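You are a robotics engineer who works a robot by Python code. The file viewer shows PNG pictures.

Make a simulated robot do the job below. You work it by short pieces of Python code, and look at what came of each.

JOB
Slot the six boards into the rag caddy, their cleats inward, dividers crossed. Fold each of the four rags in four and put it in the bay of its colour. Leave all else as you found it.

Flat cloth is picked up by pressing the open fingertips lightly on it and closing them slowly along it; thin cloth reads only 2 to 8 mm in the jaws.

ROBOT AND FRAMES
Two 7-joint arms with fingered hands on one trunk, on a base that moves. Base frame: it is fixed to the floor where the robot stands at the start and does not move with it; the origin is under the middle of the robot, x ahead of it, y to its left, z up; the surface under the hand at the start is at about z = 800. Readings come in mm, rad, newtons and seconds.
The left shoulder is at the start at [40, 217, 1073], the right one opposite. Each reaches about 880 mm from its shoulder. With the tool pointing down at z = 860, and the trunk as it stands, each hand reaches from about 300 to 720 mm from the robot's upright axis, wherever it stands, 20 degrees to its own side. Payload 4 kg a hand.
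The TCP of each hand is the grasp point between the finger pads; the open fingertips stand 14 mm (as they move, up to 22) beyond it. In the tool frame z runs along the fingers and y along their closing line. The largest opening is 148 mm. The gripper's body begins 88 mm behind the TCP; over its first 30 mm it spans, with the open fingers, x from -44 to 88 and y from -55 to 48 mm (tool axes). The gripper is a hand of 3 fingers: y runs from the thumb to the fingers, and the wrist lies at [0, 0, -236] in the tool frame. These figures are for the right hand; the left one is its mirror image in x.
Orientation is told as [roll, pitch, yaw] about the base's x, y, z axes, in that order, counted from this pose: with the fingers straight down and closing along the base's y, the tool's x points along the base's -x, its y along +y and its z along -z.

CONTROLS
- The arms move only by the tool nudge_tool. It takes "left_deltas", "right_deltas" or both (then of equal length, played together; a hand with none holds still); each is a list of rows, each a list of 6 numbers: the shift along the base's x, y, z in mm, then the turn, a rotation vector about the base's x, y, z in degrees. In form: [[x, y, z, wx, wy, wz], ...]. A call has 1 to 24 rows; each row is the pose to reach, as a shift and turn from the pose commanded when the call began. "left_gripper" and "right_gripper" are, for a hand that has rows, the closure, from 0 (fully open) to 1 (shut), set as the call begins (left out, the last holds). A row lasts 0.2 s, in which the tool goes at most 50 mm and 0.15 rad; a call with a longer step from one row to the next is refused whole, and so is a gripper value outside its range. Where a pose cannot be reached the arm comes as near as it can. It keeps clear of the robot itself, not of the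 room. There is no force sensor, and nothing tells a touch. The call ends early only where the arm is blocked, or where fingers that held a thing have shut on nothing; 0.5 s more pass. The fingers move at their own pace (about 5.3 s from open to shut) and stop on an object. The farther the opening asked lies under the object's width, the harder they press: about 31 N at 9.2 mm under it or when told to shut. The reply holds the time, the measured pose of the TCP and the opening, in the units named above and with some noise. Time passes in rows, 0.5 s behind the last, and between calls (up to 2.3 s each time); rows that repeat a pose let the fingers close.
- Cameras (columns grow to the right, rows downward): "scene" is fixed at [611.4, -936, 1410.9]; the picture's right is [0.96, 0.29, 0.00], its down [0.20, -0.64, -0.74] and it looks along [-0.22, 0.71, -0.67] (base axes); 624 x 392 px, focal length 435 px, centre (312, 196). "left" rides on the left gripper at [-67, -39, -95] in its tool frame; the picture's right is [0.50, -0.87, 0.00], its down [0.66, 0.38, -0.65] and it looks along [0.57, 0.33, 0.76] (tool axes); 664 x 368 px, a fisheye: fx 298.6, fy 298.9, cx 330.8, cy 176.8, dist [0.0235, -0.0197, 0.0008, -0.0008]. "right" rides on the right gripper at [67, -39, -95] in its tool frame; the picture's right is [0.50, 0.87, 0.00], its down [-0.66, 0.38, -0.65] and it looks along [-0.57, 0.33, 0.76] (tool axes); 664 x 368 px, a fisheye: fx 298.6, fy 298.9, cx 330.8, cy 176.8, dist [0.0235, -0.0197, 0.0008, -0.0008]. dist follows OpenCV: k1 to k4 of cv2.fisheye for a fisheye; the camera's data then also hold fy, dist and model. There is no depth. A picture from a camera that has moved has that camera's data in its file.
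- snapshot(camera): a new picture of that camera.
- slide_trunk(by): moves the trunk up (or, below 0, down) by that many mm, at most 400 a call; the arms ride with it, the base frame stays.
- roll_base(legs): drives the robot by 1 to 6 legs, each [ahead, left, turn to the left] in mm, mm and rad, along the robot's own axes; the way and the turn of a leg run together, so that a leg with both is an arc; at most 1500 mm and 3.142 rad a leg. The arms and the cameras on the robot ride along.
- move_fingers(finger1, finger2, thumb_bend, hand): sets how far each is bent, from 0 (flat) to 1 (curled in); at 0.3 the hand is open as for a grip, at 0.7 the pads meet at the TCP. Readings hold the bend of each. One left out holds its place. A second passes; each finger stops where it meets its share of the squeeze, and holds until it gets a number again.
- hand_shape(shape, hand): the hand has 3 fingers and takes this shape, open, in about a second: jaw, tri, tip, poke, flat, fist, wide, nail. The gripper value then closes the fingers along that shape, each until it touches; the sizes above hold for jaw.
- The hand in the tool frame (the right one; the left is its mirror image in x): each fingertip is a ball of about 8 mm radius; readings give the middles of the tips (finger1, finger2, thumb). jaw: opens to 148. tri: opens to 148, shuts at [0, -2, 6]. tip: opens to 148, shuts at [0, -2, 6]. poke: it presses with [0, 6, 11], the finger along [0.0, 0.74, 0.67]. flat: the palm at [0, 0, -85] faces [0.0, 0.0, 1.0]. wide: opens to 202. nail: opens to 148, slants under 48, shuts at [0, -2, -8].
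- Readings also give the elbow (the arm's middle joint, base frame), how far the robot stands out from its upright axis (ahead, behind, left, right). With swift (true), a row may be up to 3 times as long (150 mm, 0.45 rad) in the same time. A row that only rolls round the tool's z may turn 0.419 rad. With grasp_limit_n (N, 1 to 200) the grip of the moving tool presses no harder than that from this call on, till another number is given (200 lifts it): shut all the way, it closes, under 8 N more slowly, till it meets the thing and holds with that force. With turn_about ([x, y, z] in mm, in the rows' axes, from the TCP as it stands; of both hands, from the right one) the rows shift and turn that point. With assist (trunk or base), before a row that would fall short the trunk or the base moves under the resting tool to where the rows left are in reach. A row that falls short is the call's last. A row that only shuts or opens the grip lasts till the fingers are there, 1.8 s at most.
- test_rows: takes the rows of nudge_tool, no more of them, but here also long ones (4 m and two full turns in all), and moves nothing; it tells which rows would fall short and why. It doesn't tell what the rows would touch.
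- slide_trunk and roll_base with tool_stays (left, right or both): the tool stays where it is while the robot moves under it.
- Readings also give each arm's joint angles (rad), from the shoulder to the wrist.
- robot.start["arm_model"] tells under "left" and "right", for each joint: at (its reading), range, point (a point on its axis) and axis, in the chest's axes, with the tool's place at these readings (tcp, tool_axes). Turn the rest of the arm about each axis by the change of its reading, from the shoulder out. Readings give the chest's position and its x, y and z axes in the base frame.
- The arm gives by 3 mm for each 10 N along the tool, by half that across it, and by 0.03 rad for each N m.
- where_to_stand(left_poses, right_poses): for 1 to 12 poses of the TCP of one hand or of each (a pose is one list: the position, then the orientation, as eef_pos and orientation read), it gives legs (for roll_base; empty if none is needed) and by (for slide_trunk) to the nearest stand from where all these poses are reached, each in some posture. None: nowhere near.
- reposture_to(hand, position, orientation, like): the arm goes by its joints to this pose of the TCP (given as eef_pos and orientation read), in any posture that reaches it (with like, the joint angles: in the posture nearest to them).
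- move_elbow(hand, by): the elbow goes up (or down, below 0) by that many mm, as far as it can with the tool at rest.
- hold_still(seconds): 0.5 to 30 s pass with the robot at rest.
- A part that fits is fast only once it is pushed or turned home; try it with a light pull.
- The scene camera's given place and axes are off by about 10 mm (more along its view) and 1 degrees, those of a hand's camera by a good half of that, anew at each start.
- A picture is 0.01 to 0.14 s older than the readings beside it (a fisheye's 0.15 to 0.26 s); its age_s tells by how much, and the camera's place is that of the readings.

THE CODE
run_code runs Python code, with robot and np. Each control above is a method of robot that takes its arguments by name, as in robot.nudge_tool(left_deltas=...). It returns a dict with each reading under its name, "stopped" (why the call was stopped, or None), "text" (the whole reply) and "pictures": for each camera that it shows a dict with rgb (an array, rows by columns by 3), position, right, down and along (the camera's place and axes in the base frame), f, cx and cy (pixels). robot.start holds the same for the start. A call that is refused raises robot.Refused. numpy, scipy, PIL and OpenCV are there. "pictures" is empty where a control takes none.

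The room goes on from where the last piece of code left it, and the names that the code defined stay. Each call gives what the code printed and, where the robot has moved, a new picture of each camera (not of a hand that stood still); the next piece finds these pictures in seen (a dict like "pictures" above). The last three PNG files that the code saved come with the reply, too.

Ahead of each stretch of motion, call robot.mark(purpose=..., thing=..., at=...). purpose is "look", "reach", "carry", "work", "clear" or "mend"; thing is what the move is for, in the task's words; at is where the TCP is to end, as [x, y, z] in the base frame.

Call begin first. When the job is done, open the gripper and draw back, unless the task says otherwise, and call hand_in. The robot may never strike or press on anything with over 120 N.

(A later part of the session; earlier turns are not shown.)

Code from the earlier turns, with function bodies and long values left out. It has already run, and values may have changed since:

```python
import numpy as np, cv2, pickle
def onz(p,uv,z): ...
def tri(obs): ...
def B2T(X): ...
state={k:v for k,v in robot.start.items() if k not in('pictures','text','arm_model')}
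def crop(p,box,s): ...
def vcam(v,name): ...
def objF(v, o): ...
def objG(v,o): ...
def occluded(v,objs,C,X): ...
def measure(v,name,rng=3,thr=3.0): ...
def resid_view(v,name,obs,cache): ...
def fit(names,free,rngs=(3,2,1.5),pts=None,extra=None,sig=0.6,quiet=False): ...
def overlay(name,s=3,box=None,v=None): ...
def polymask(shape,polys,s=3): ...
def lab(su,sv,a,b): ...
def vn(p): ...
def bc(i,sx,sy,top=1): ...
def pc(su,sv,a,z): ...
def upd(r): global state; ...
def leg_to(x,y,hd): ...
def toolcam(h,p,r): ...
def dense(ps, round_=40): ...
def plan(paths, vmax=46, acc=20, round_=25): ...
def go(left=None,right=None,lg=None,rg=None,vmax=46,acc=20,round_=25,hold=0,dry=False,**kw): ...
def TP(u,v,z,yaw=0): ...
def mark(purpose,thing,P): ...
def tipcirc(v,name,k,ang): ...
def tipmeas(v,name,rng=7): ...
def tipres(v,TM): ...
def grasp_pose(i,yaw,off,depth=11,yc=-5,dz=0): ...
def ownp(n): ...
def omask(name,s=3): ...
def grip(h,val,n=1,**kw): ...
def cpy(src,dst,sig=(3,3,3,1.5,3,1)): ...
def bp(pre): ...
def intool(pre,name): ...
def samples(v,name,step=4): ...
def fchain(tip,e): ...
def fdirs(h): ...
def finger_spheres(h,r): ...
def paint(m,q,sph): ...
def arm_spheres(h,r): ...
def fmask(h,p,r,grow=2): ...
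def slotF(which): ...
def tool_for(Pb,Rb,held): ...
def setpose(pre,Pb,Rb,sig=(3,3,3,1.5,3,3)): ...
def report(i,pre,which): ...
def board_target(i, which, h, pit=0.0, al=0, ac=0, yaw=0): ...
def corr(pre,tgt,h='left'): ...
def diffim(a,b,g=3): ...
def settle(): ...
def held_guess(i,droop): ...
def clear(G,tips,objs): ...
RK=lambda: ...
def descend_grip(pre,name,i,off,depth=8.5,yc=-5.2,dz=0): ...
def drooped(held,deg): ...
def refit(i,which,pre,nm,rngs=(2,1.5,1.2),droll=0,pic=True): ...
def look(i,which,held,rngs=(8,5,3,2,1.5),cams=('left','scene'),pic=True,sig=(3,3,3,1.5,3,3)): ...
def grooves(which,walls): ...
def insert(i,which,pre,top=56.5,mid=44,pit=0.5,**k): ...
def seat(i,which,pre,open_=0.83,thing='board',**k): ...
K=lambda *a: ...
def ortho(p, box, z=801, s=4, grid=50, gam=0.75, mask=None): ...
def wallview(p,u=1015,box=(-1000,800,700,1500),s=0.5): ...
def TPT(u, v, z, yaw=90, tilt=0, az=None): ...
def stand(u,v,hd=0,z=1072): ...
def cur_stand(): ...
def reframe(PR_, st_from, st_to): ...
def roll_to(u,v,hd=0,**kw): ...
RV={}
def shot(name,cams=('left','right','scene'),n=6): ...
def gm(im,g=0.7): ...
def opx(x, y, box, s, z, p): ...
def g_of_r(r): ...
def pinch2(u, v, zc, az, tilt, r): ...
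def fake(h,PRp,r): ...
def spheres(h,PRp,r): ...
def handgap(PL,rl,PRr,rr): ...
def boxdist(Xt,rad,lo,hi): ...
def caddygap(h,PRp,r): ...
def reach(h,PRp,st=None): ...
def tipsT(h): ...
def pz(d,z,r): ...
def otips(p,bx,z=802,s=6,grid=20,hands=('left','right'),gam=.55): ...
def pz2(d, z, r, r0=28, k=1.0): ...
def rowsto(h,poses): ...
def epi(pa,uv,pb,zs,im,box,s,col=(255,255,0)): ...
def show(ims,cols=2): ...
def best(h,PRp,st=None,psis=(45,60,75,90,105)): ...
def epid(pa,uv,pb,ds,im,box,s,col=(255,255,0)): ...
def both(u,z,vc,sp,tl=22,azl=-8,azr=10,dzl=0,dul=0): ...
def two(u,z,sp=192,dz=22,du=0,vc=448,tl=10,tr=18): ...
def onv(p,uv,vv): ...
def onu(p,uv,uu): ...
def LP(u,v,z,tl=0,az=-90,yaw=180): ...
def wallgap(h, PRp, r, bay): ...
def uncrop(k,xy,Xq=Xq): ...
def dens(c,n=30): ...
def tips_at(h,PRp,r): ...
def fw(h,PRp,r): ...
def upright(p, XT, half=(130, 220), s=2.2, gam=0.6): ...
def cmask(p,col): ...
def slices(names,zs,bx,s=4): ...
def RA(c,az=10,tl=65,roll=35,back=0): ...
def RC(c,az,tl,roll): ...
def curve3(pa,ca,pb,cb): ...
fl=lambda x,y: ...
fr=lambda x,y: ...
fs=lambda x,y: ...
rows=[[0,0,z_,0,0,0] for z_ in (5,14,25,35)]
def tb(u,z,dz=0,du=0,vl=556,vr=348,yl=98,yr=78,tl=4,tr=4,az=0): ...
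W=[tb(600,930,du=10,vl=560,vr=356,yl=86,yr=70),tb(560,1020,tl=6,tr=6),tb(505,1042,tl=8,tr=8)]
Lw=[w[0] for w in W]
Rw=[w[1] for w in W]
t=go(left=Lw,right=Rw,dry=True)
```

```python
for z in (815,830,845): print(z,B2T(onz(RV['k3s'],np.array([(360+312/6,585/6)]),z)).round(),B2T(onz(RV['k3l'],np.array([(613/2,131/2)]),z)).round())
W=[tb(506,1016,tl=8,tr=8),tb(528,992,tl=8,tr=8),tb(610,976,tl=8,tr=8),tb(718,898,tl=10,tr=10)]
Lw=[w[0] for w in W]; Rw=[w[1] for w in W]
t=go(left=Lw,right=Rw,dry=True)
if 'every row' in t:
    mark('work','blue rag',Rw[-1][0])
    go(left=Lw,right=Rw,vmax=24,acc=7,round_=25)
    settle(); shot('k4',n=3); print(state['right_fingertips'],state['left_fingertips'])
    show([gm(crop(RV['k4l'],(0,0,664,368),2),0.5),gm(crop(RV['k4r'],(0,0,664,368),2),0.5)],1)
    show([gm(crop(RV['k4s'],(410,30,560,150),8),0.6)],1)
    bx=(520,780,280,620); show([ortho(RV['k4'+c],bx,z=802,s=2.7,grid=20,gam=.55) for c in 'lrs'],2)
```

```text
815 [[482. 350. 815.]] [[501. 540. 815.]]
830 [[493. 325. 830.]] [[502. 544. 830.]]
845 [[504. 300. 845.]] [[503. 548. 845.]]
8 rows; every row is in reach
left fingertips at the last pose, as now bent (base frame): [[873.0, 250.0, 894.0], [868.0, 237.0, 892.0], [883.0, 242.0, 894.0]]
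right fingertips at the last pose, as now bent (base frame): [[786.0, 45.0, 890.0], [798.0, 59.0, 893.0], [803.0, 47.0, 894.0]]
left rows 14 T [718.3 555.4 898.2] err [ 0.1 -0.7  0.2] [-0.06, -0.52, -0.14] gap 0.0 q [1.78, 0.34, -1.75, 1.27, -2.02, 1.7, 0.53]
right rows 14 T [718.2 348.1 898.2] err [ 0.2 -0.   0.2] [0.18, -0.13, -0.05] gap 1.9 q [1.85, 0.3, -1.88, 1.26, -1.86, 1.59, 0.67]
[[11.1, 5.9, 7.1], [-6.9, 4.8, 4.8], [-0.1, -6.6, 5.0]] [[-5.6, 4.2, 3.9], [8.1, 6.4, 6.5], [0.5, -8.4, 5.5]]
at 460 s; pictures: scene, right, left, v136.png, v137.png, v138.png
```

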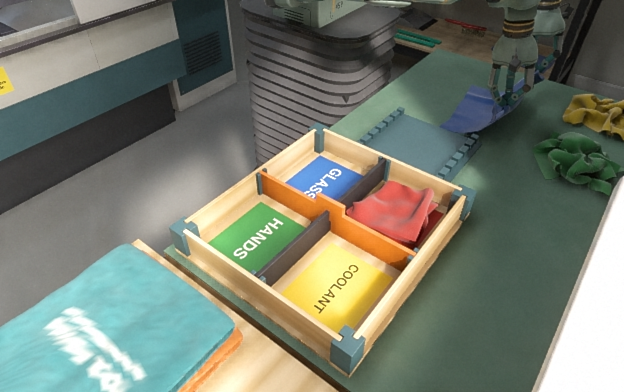

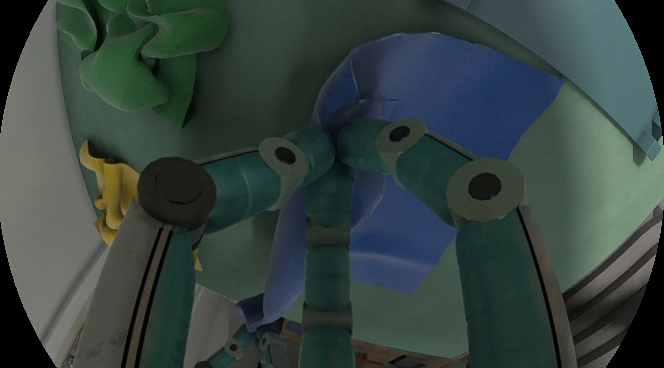

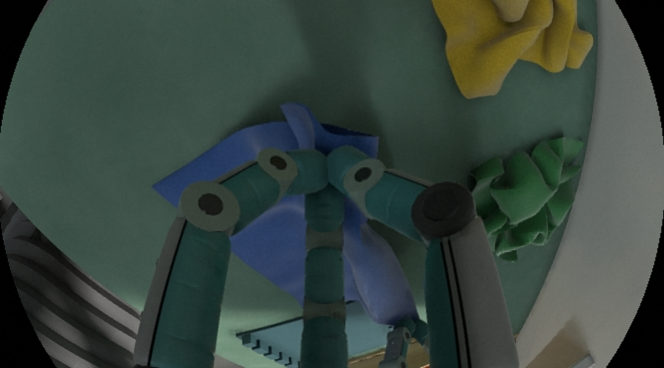

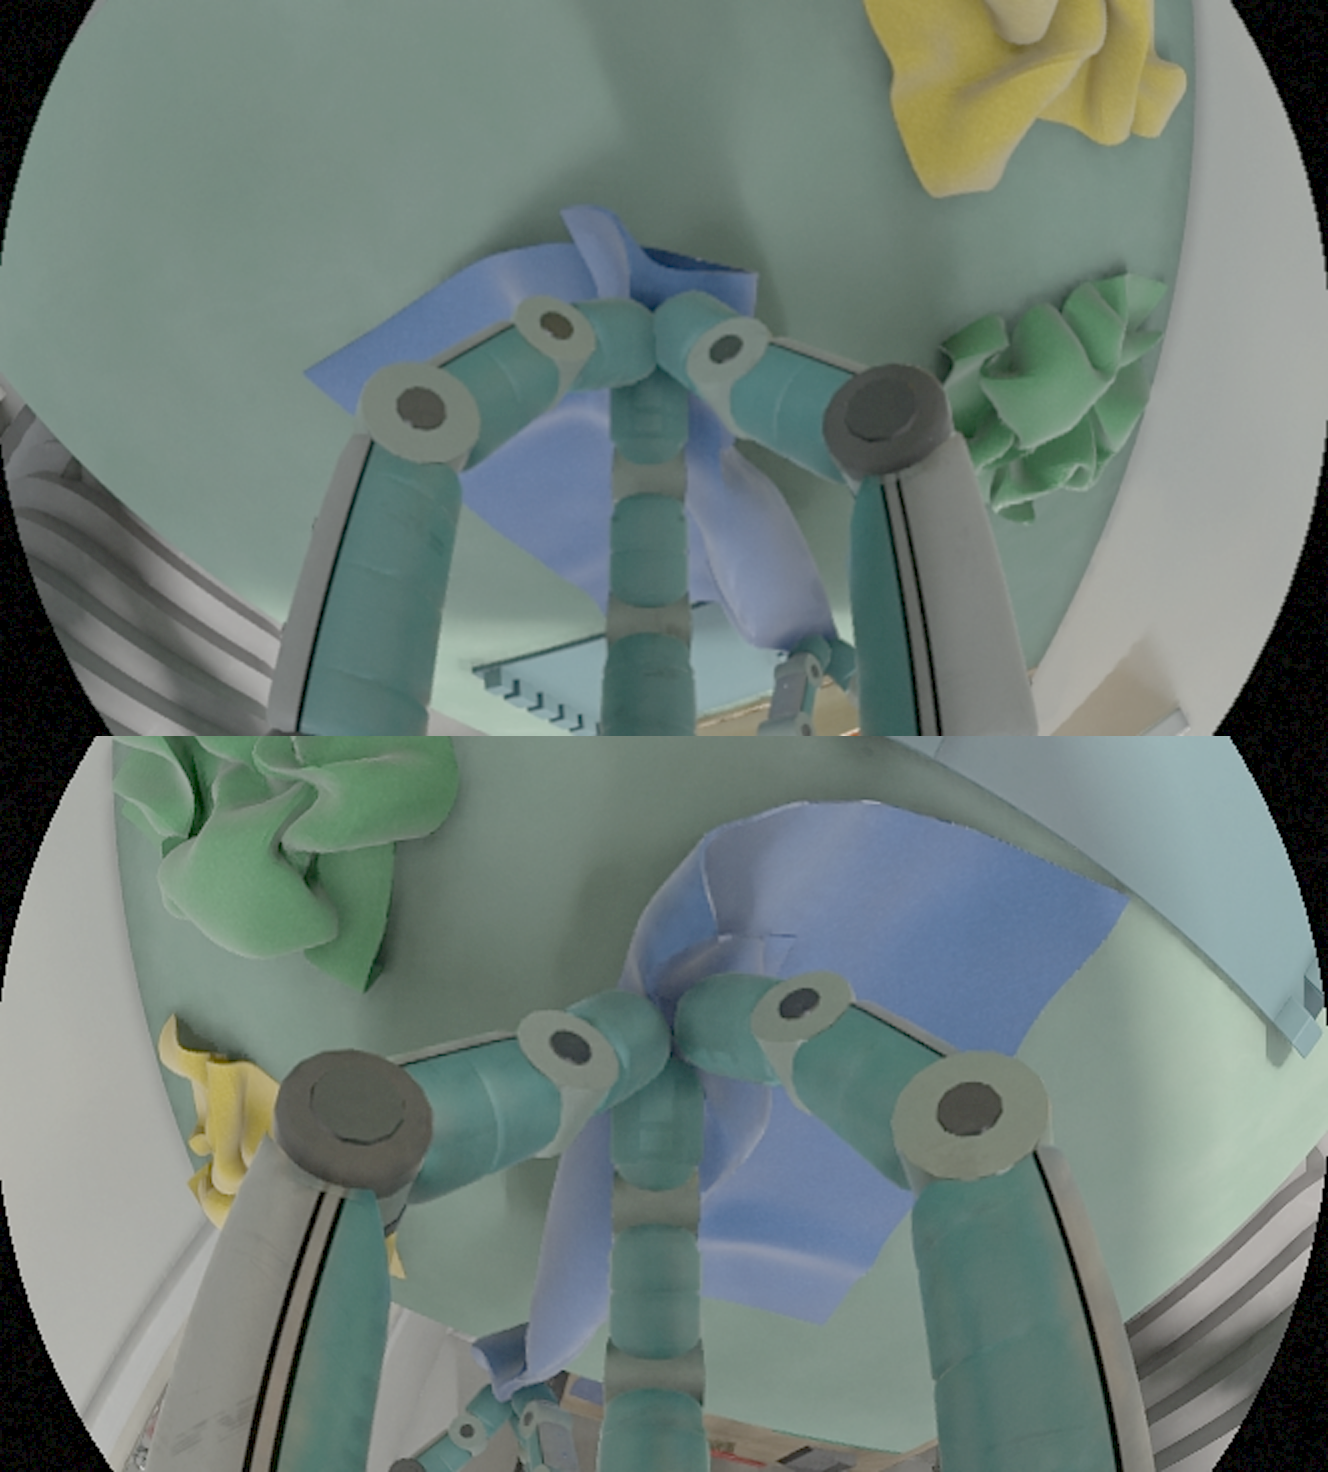

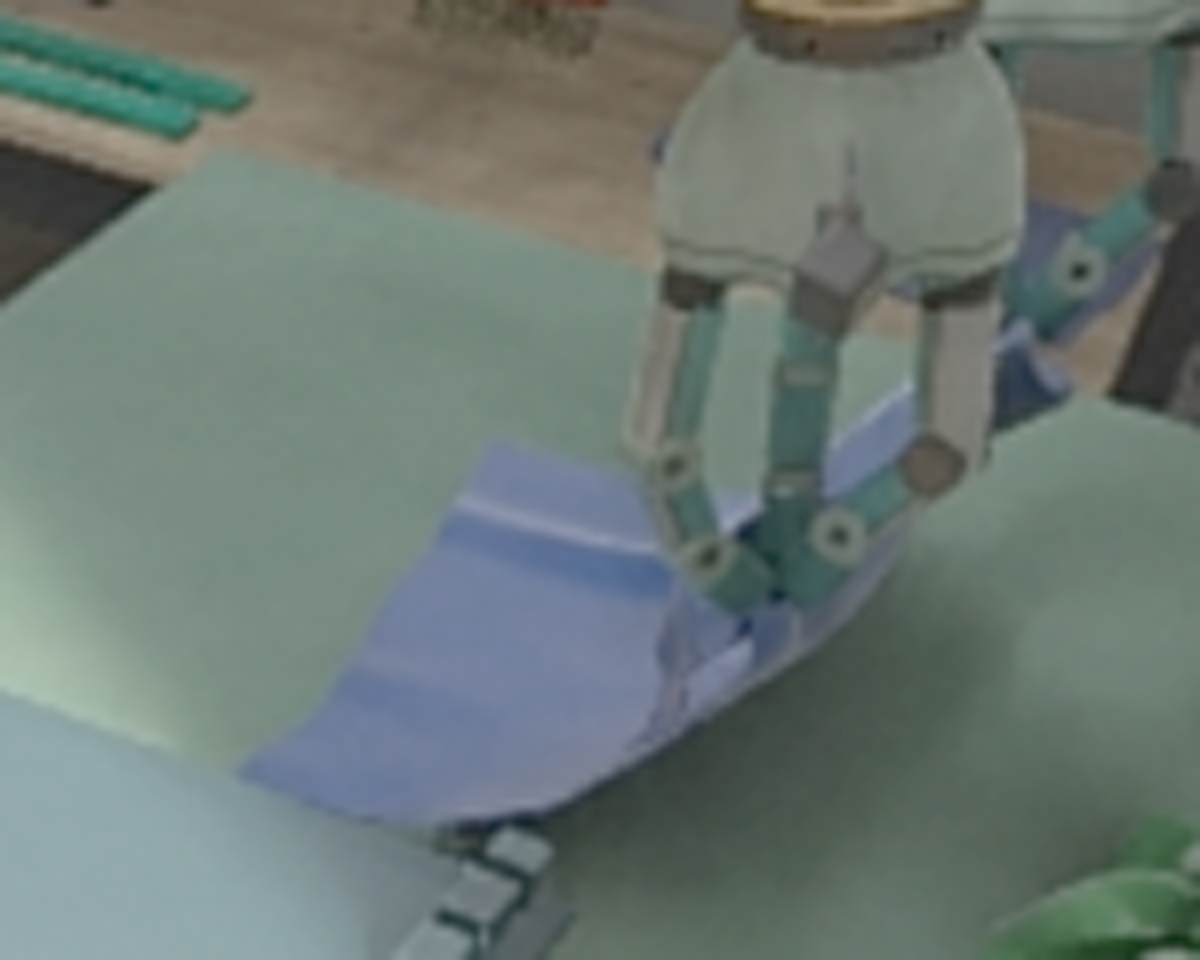

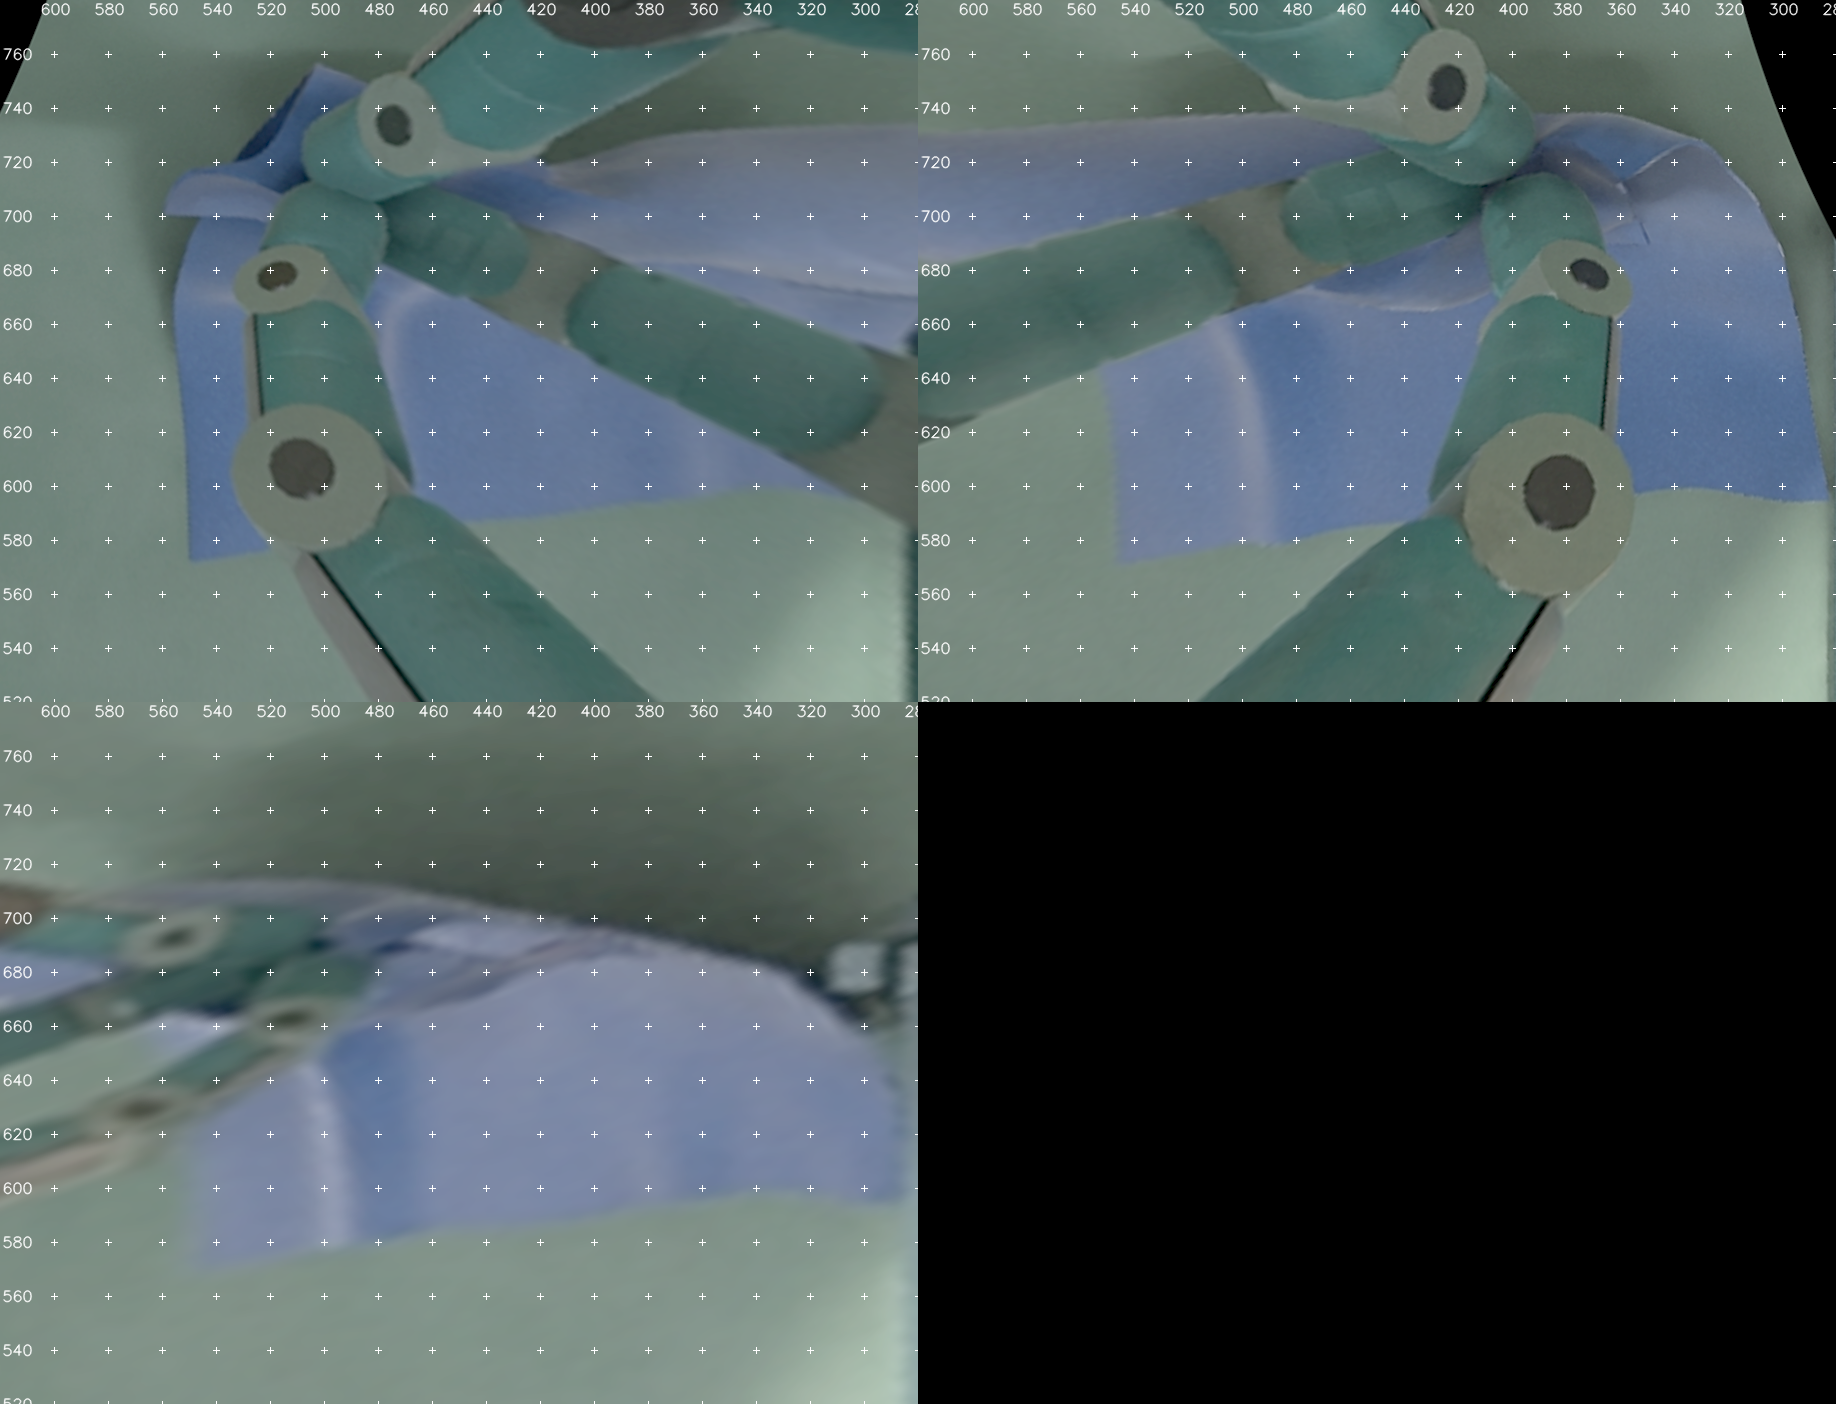

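```python
X,e=tri([(RV['k4r'],(796/2,(936-736)/2)),(RV['k4s'],(410+630/8,30+752/8))]); print('right top corner',B2T(X),e)
Lw=[TPT(682,546,900,104,4,180),TPT(632,534,878,110,18,180),TPT(601,528,848,112,26,180)]
Rw=[TPT(700,334,892,80,4,180),TPT(661,324,876,82,18,180),TPT(633,319,852,82,28,180)]
print([round(handgap(a,8,b,8)) for a,b in zip(Lw,Rw)],[round(np.linalg.norm(a[0]-b[0])) for a,b in zip(Lw,Rw)],[round(reach('right',b)) for b in Rw],[round(reach('left',b)) for b in Lw])
t=go(left=Lw,right=Rw,dry=True)
if 'every row' in t:
    mark('work','blue rag',Rw[-1][0])
    go(left=Lw,right=Rw,vmax=24,acc=8,round_=20)
    settle(); shot('k5',n=4); print(tipsT('left'),tipsT('right'))
    show([gm(crop(RV['k5l'],(0,0,664,368),2),0.5),gm(crop(RV['k5r'],(0,0,664,368),2),0.5)],1)
    show([gm(crop(RV['k5s'],(410,30,560,150),8),0.6)],1)
    bx=(520,760,270,600); show([otips(RV['k5'+c],bx,z=804,s=2.8,grid=20,gam=.55) for c in 'lrs'],2)
```

```text
right top corner [695.1 342.2 822. ] [3.0, 0.7]
[103, 102, 103] [213, 212, 211] [596, 609, 618] [585, 591, 591]
7 rows; every row is in reach
left fingertips at the last pose, as now bent (base frame): [[750.0, 269.0, 848.0], [747.0, 255.0, 844.0], [760.0, 264.0, 840.0]]
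right fingertips at the last pose, as now bent (base frame): [[693.0, 51.0, 849.0], [704.0, 65.0, 849.0], [709.0, 54.0, 845.0]]
left rows 12 T [601.5 527.4 848.3] err [ 0.3 -0.7  0.3] [-0.22, 0.19, 0.23] gap 0.0 q [1.68, 0.21, -1.85, 1.06, -1.75, 2.13, 0.46]
right rows 12 T [632.8 318.2 852. ] err [-0.5 -0.7  0. ] [-0.12, 0.09, 0.01] gap 1.9 q [1.74, 0.17, -2.09, 0.83, -1.61, 2.18, -0.06]
[[594.4 531.1 847.5]
 [596.1 517.6 843.9]
 [606.2 530.2 839.9]] [[623.  307.9 849.3]
 [627.3 325.6 849.6]
 [636.3 317.3 844.6]]
at 465 s; pictures: scene, right, left, v139.png, v140.png, v141.png
```

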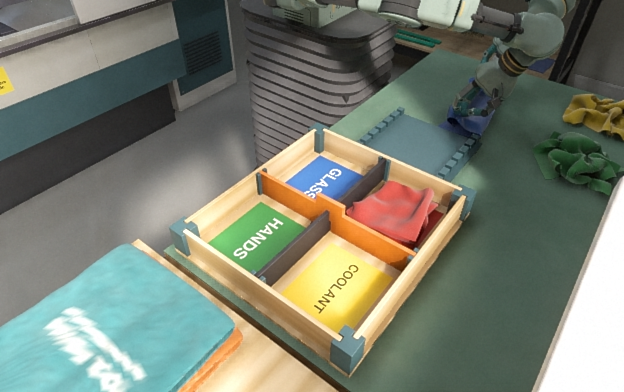

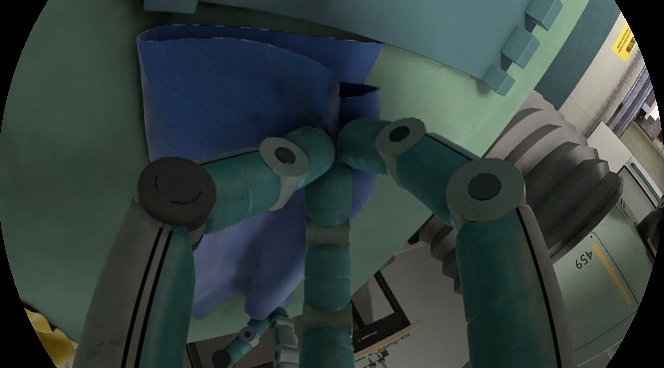

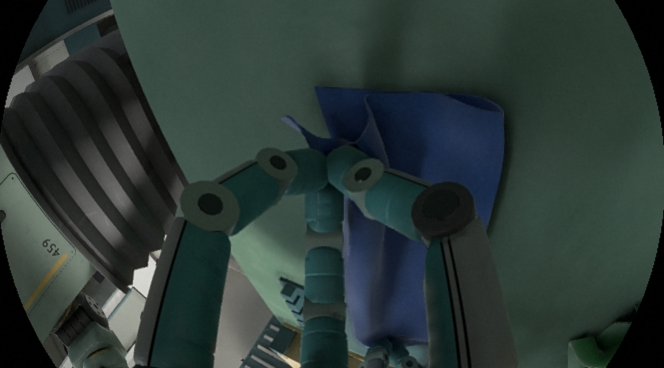

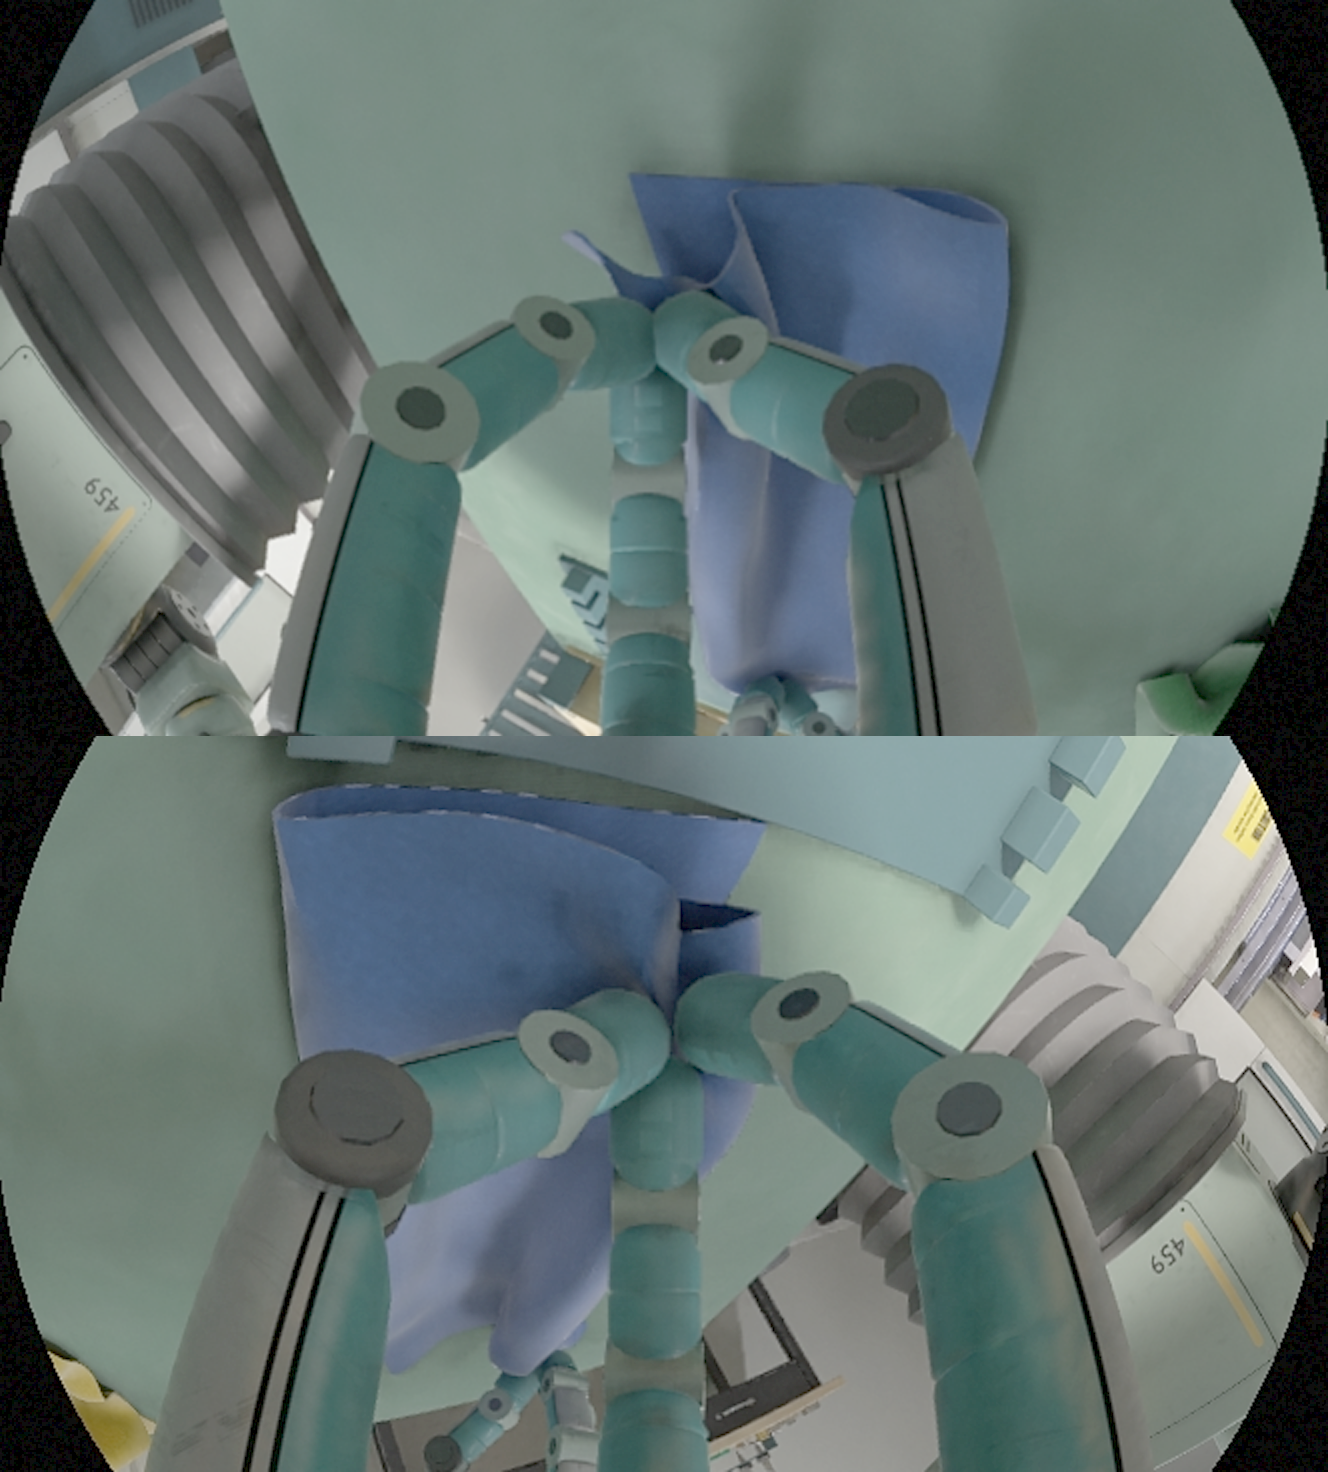

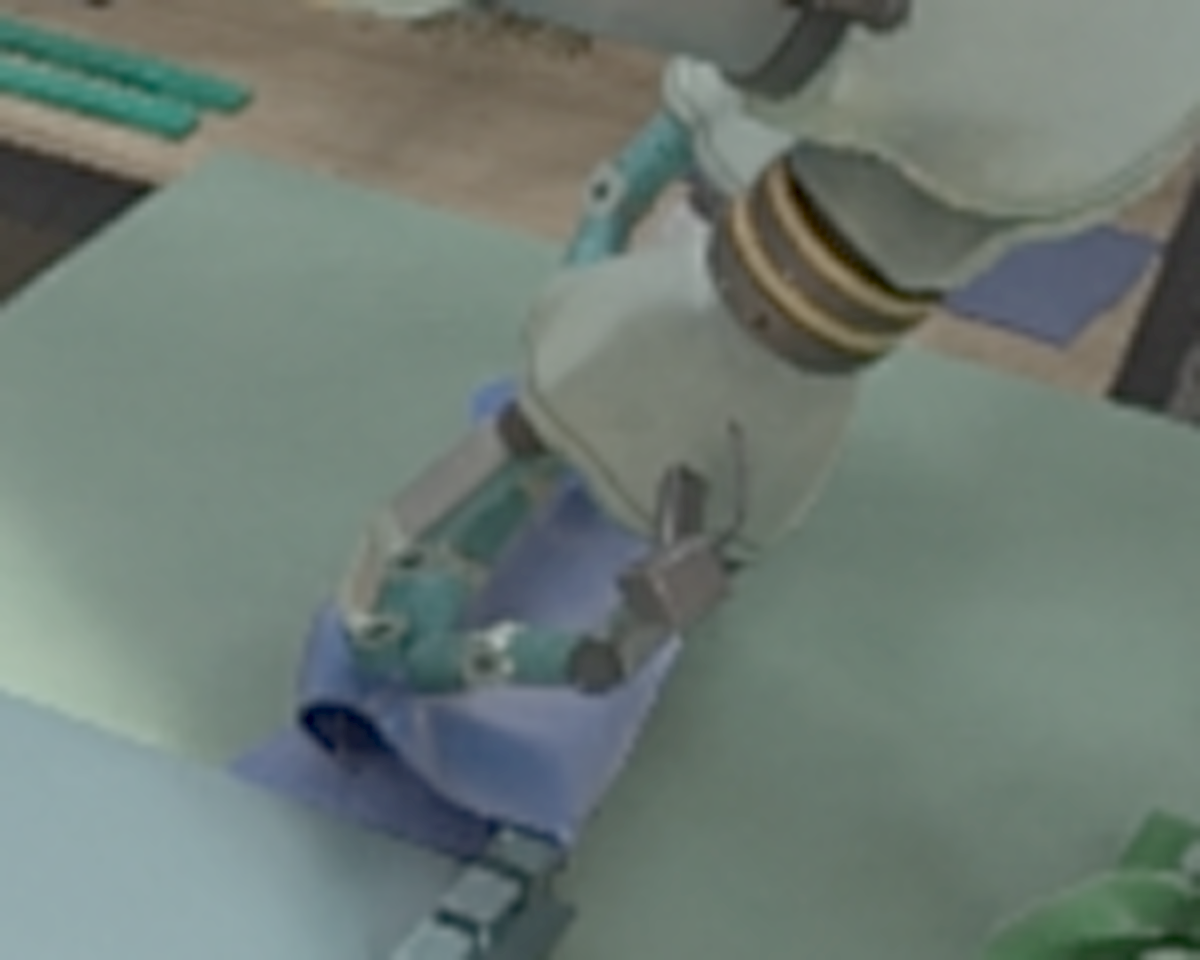

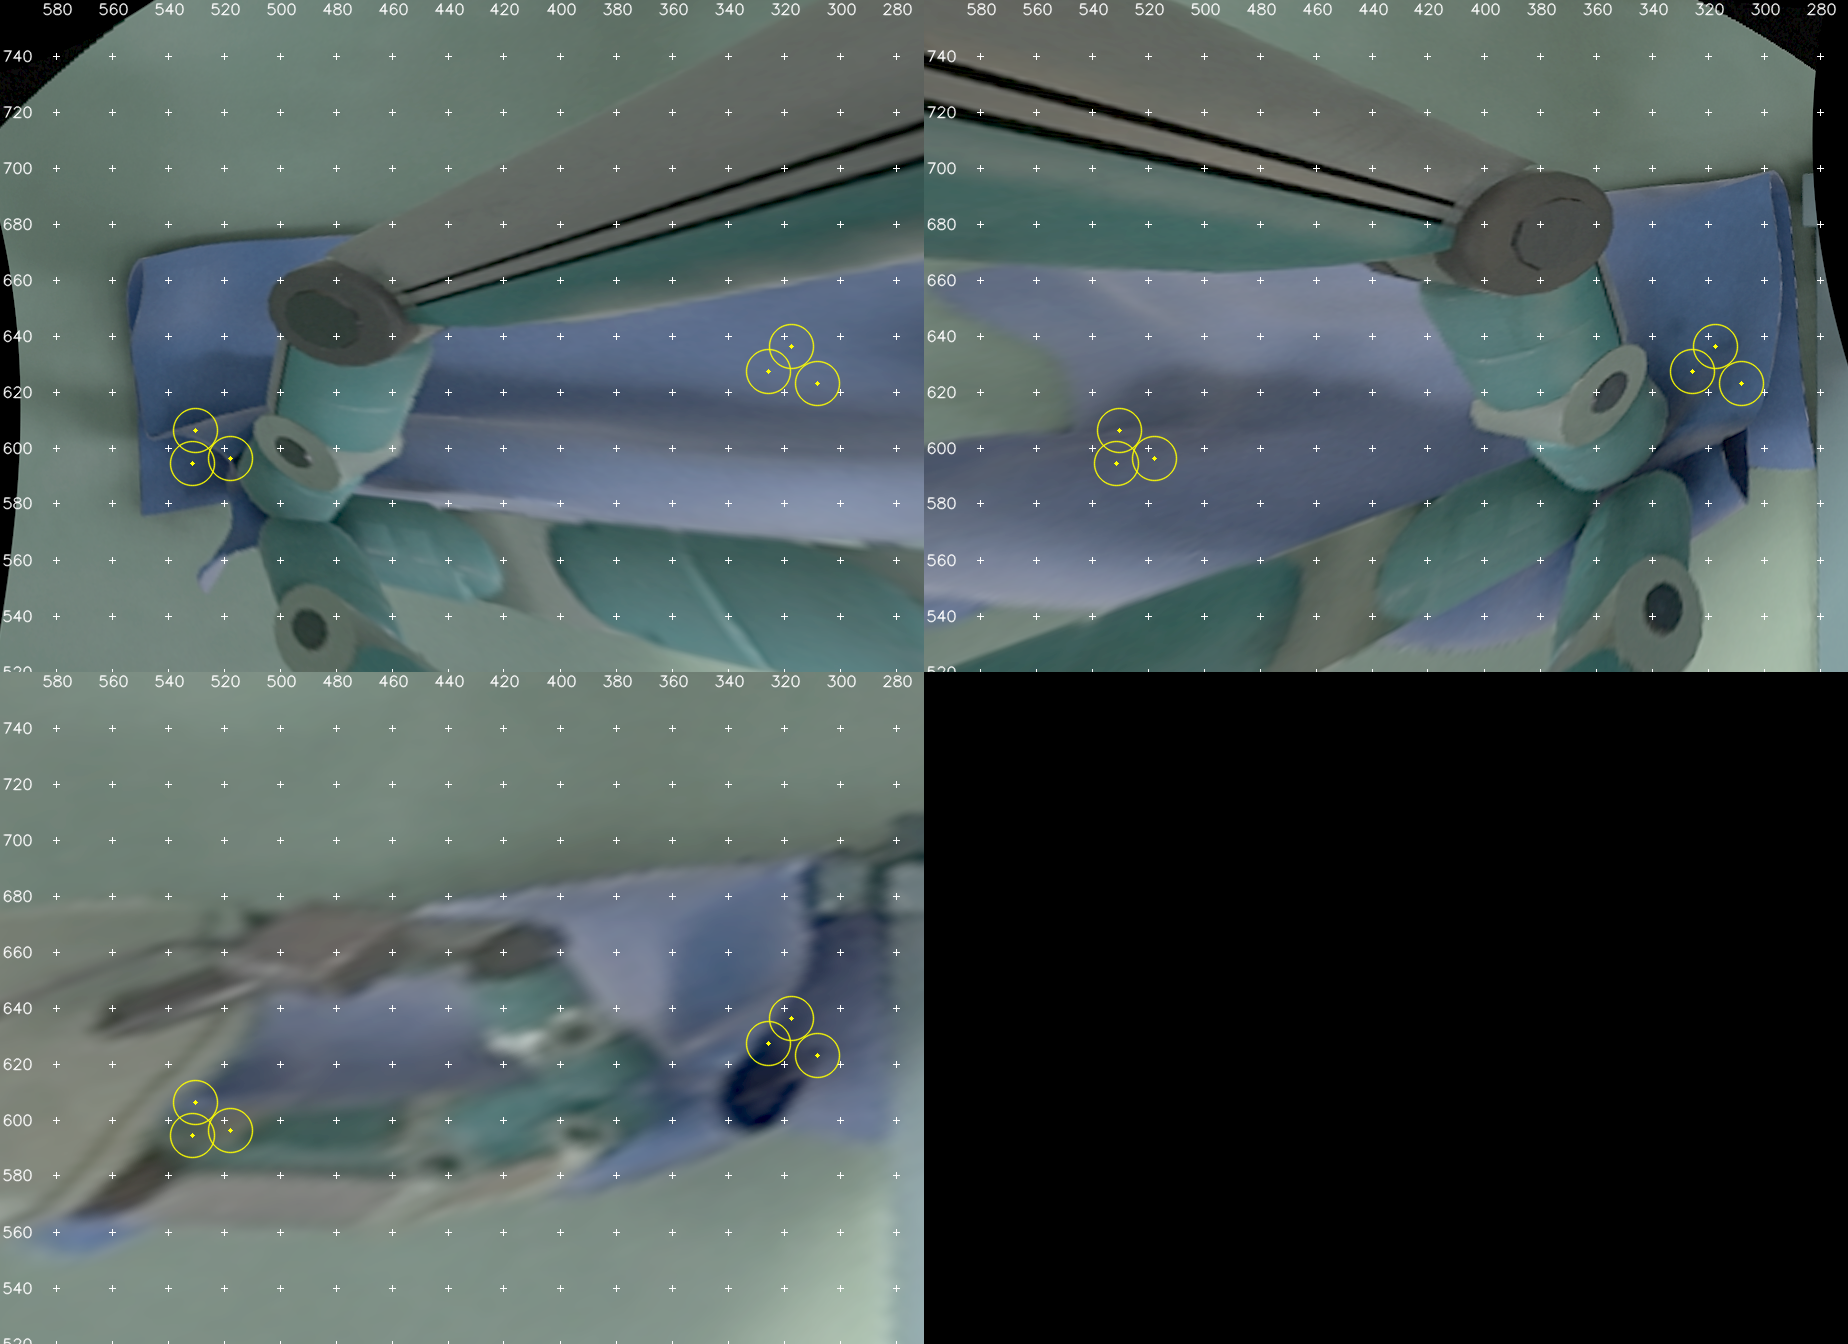

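```python
Lw=[TPT(650,536,888,106,8,180),TPT(712,544,896,100,8,0),TPT(748,548,862,98,14,0),TPT(712,544,878,102,2,0),TPT(660,537,868,108,12,180),TPT(628,532,846,112,20,180)]
Rw=[TPT(680,328,886,80,8,180),TPT(730,335,886,78,10,0),TPT(760,338,856,78,16,0),TPT(728,334,872,80,4,0),TPT(682,326,864,82,10,180),TPT(655,322,846,82,18,180)]
print([round(np.linalg.norm(a[0]-b[0])) for a,b in zip(Lw,Rw)],[round(reach('right',b)) for b in Rw],[round(reach('left',b)) for b in Lw])
t=go(left=Lw,right=Rw,dry=True)
if 'every row' in t:
    mark('work','blue rag',Rw[-1][0])
    go(left=Lw,right=Rw,vmax=26,acc=9,round_=10)
    settle(); shot('k6',n=4); print(tipsT('left'),tipsT('right'))
    show([gm(crop(RV['k6l'],(0,0,664,368),2),0.5),gm(crop(RV['k6r'],(0,0,664,368),2),0.5)],1)
    bx=(540,760,270,600); show([otips(RV['k6'+c],bx,z=806,s=2.8,grid=20,gam=.55) for c in 'lrs'],2)
```

```text
[210, 210, 210, 211, 212, 212] [590, 568, 573, 589, 598, 602] [570, 566, 574, 588, 594, 594]
12 rows; every row is in reach
left fingertips at the last pose, as now bent (base frame): [[777.0, 263.0, 844.0], [774.0, 249.0, 841.0], [787.0, 258.0, 838.0]]
right fingertips at the last pose, as now bent (base frame): [[716.0, 46.0, 842.0], [727.0, 60.0, 842.0], [733.0, 49.0, 839.0]]
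left rows 21 T [628.1 532.3 846.3] err [0.2 0.2 0.3] [0.31, -0.15, -0.14] gap 0.0 q [1.7, 0.2, -1.85, 1.03, -1.79, 2.05, 0.47]
right rows 21 T [655.1 321.8 846.4] err [ 0.  -0.2  0.4] [0.17, -0.05, 0.04] gap 1.9 q [1.75, 0.22, -2.0, 0.96, -1.64, 1.96, 0.15]
[[621.1 535.9 844.7]
 [623.1 522.4 841.1]
 [633.7 535.  838.4]] [[646.  311.7 842. ]
 [650.5 330.2 842.8]
 [659.9 321.1 839.7]]
at 470 s; pictures: scene, right, left, v142.png, v143.png
```

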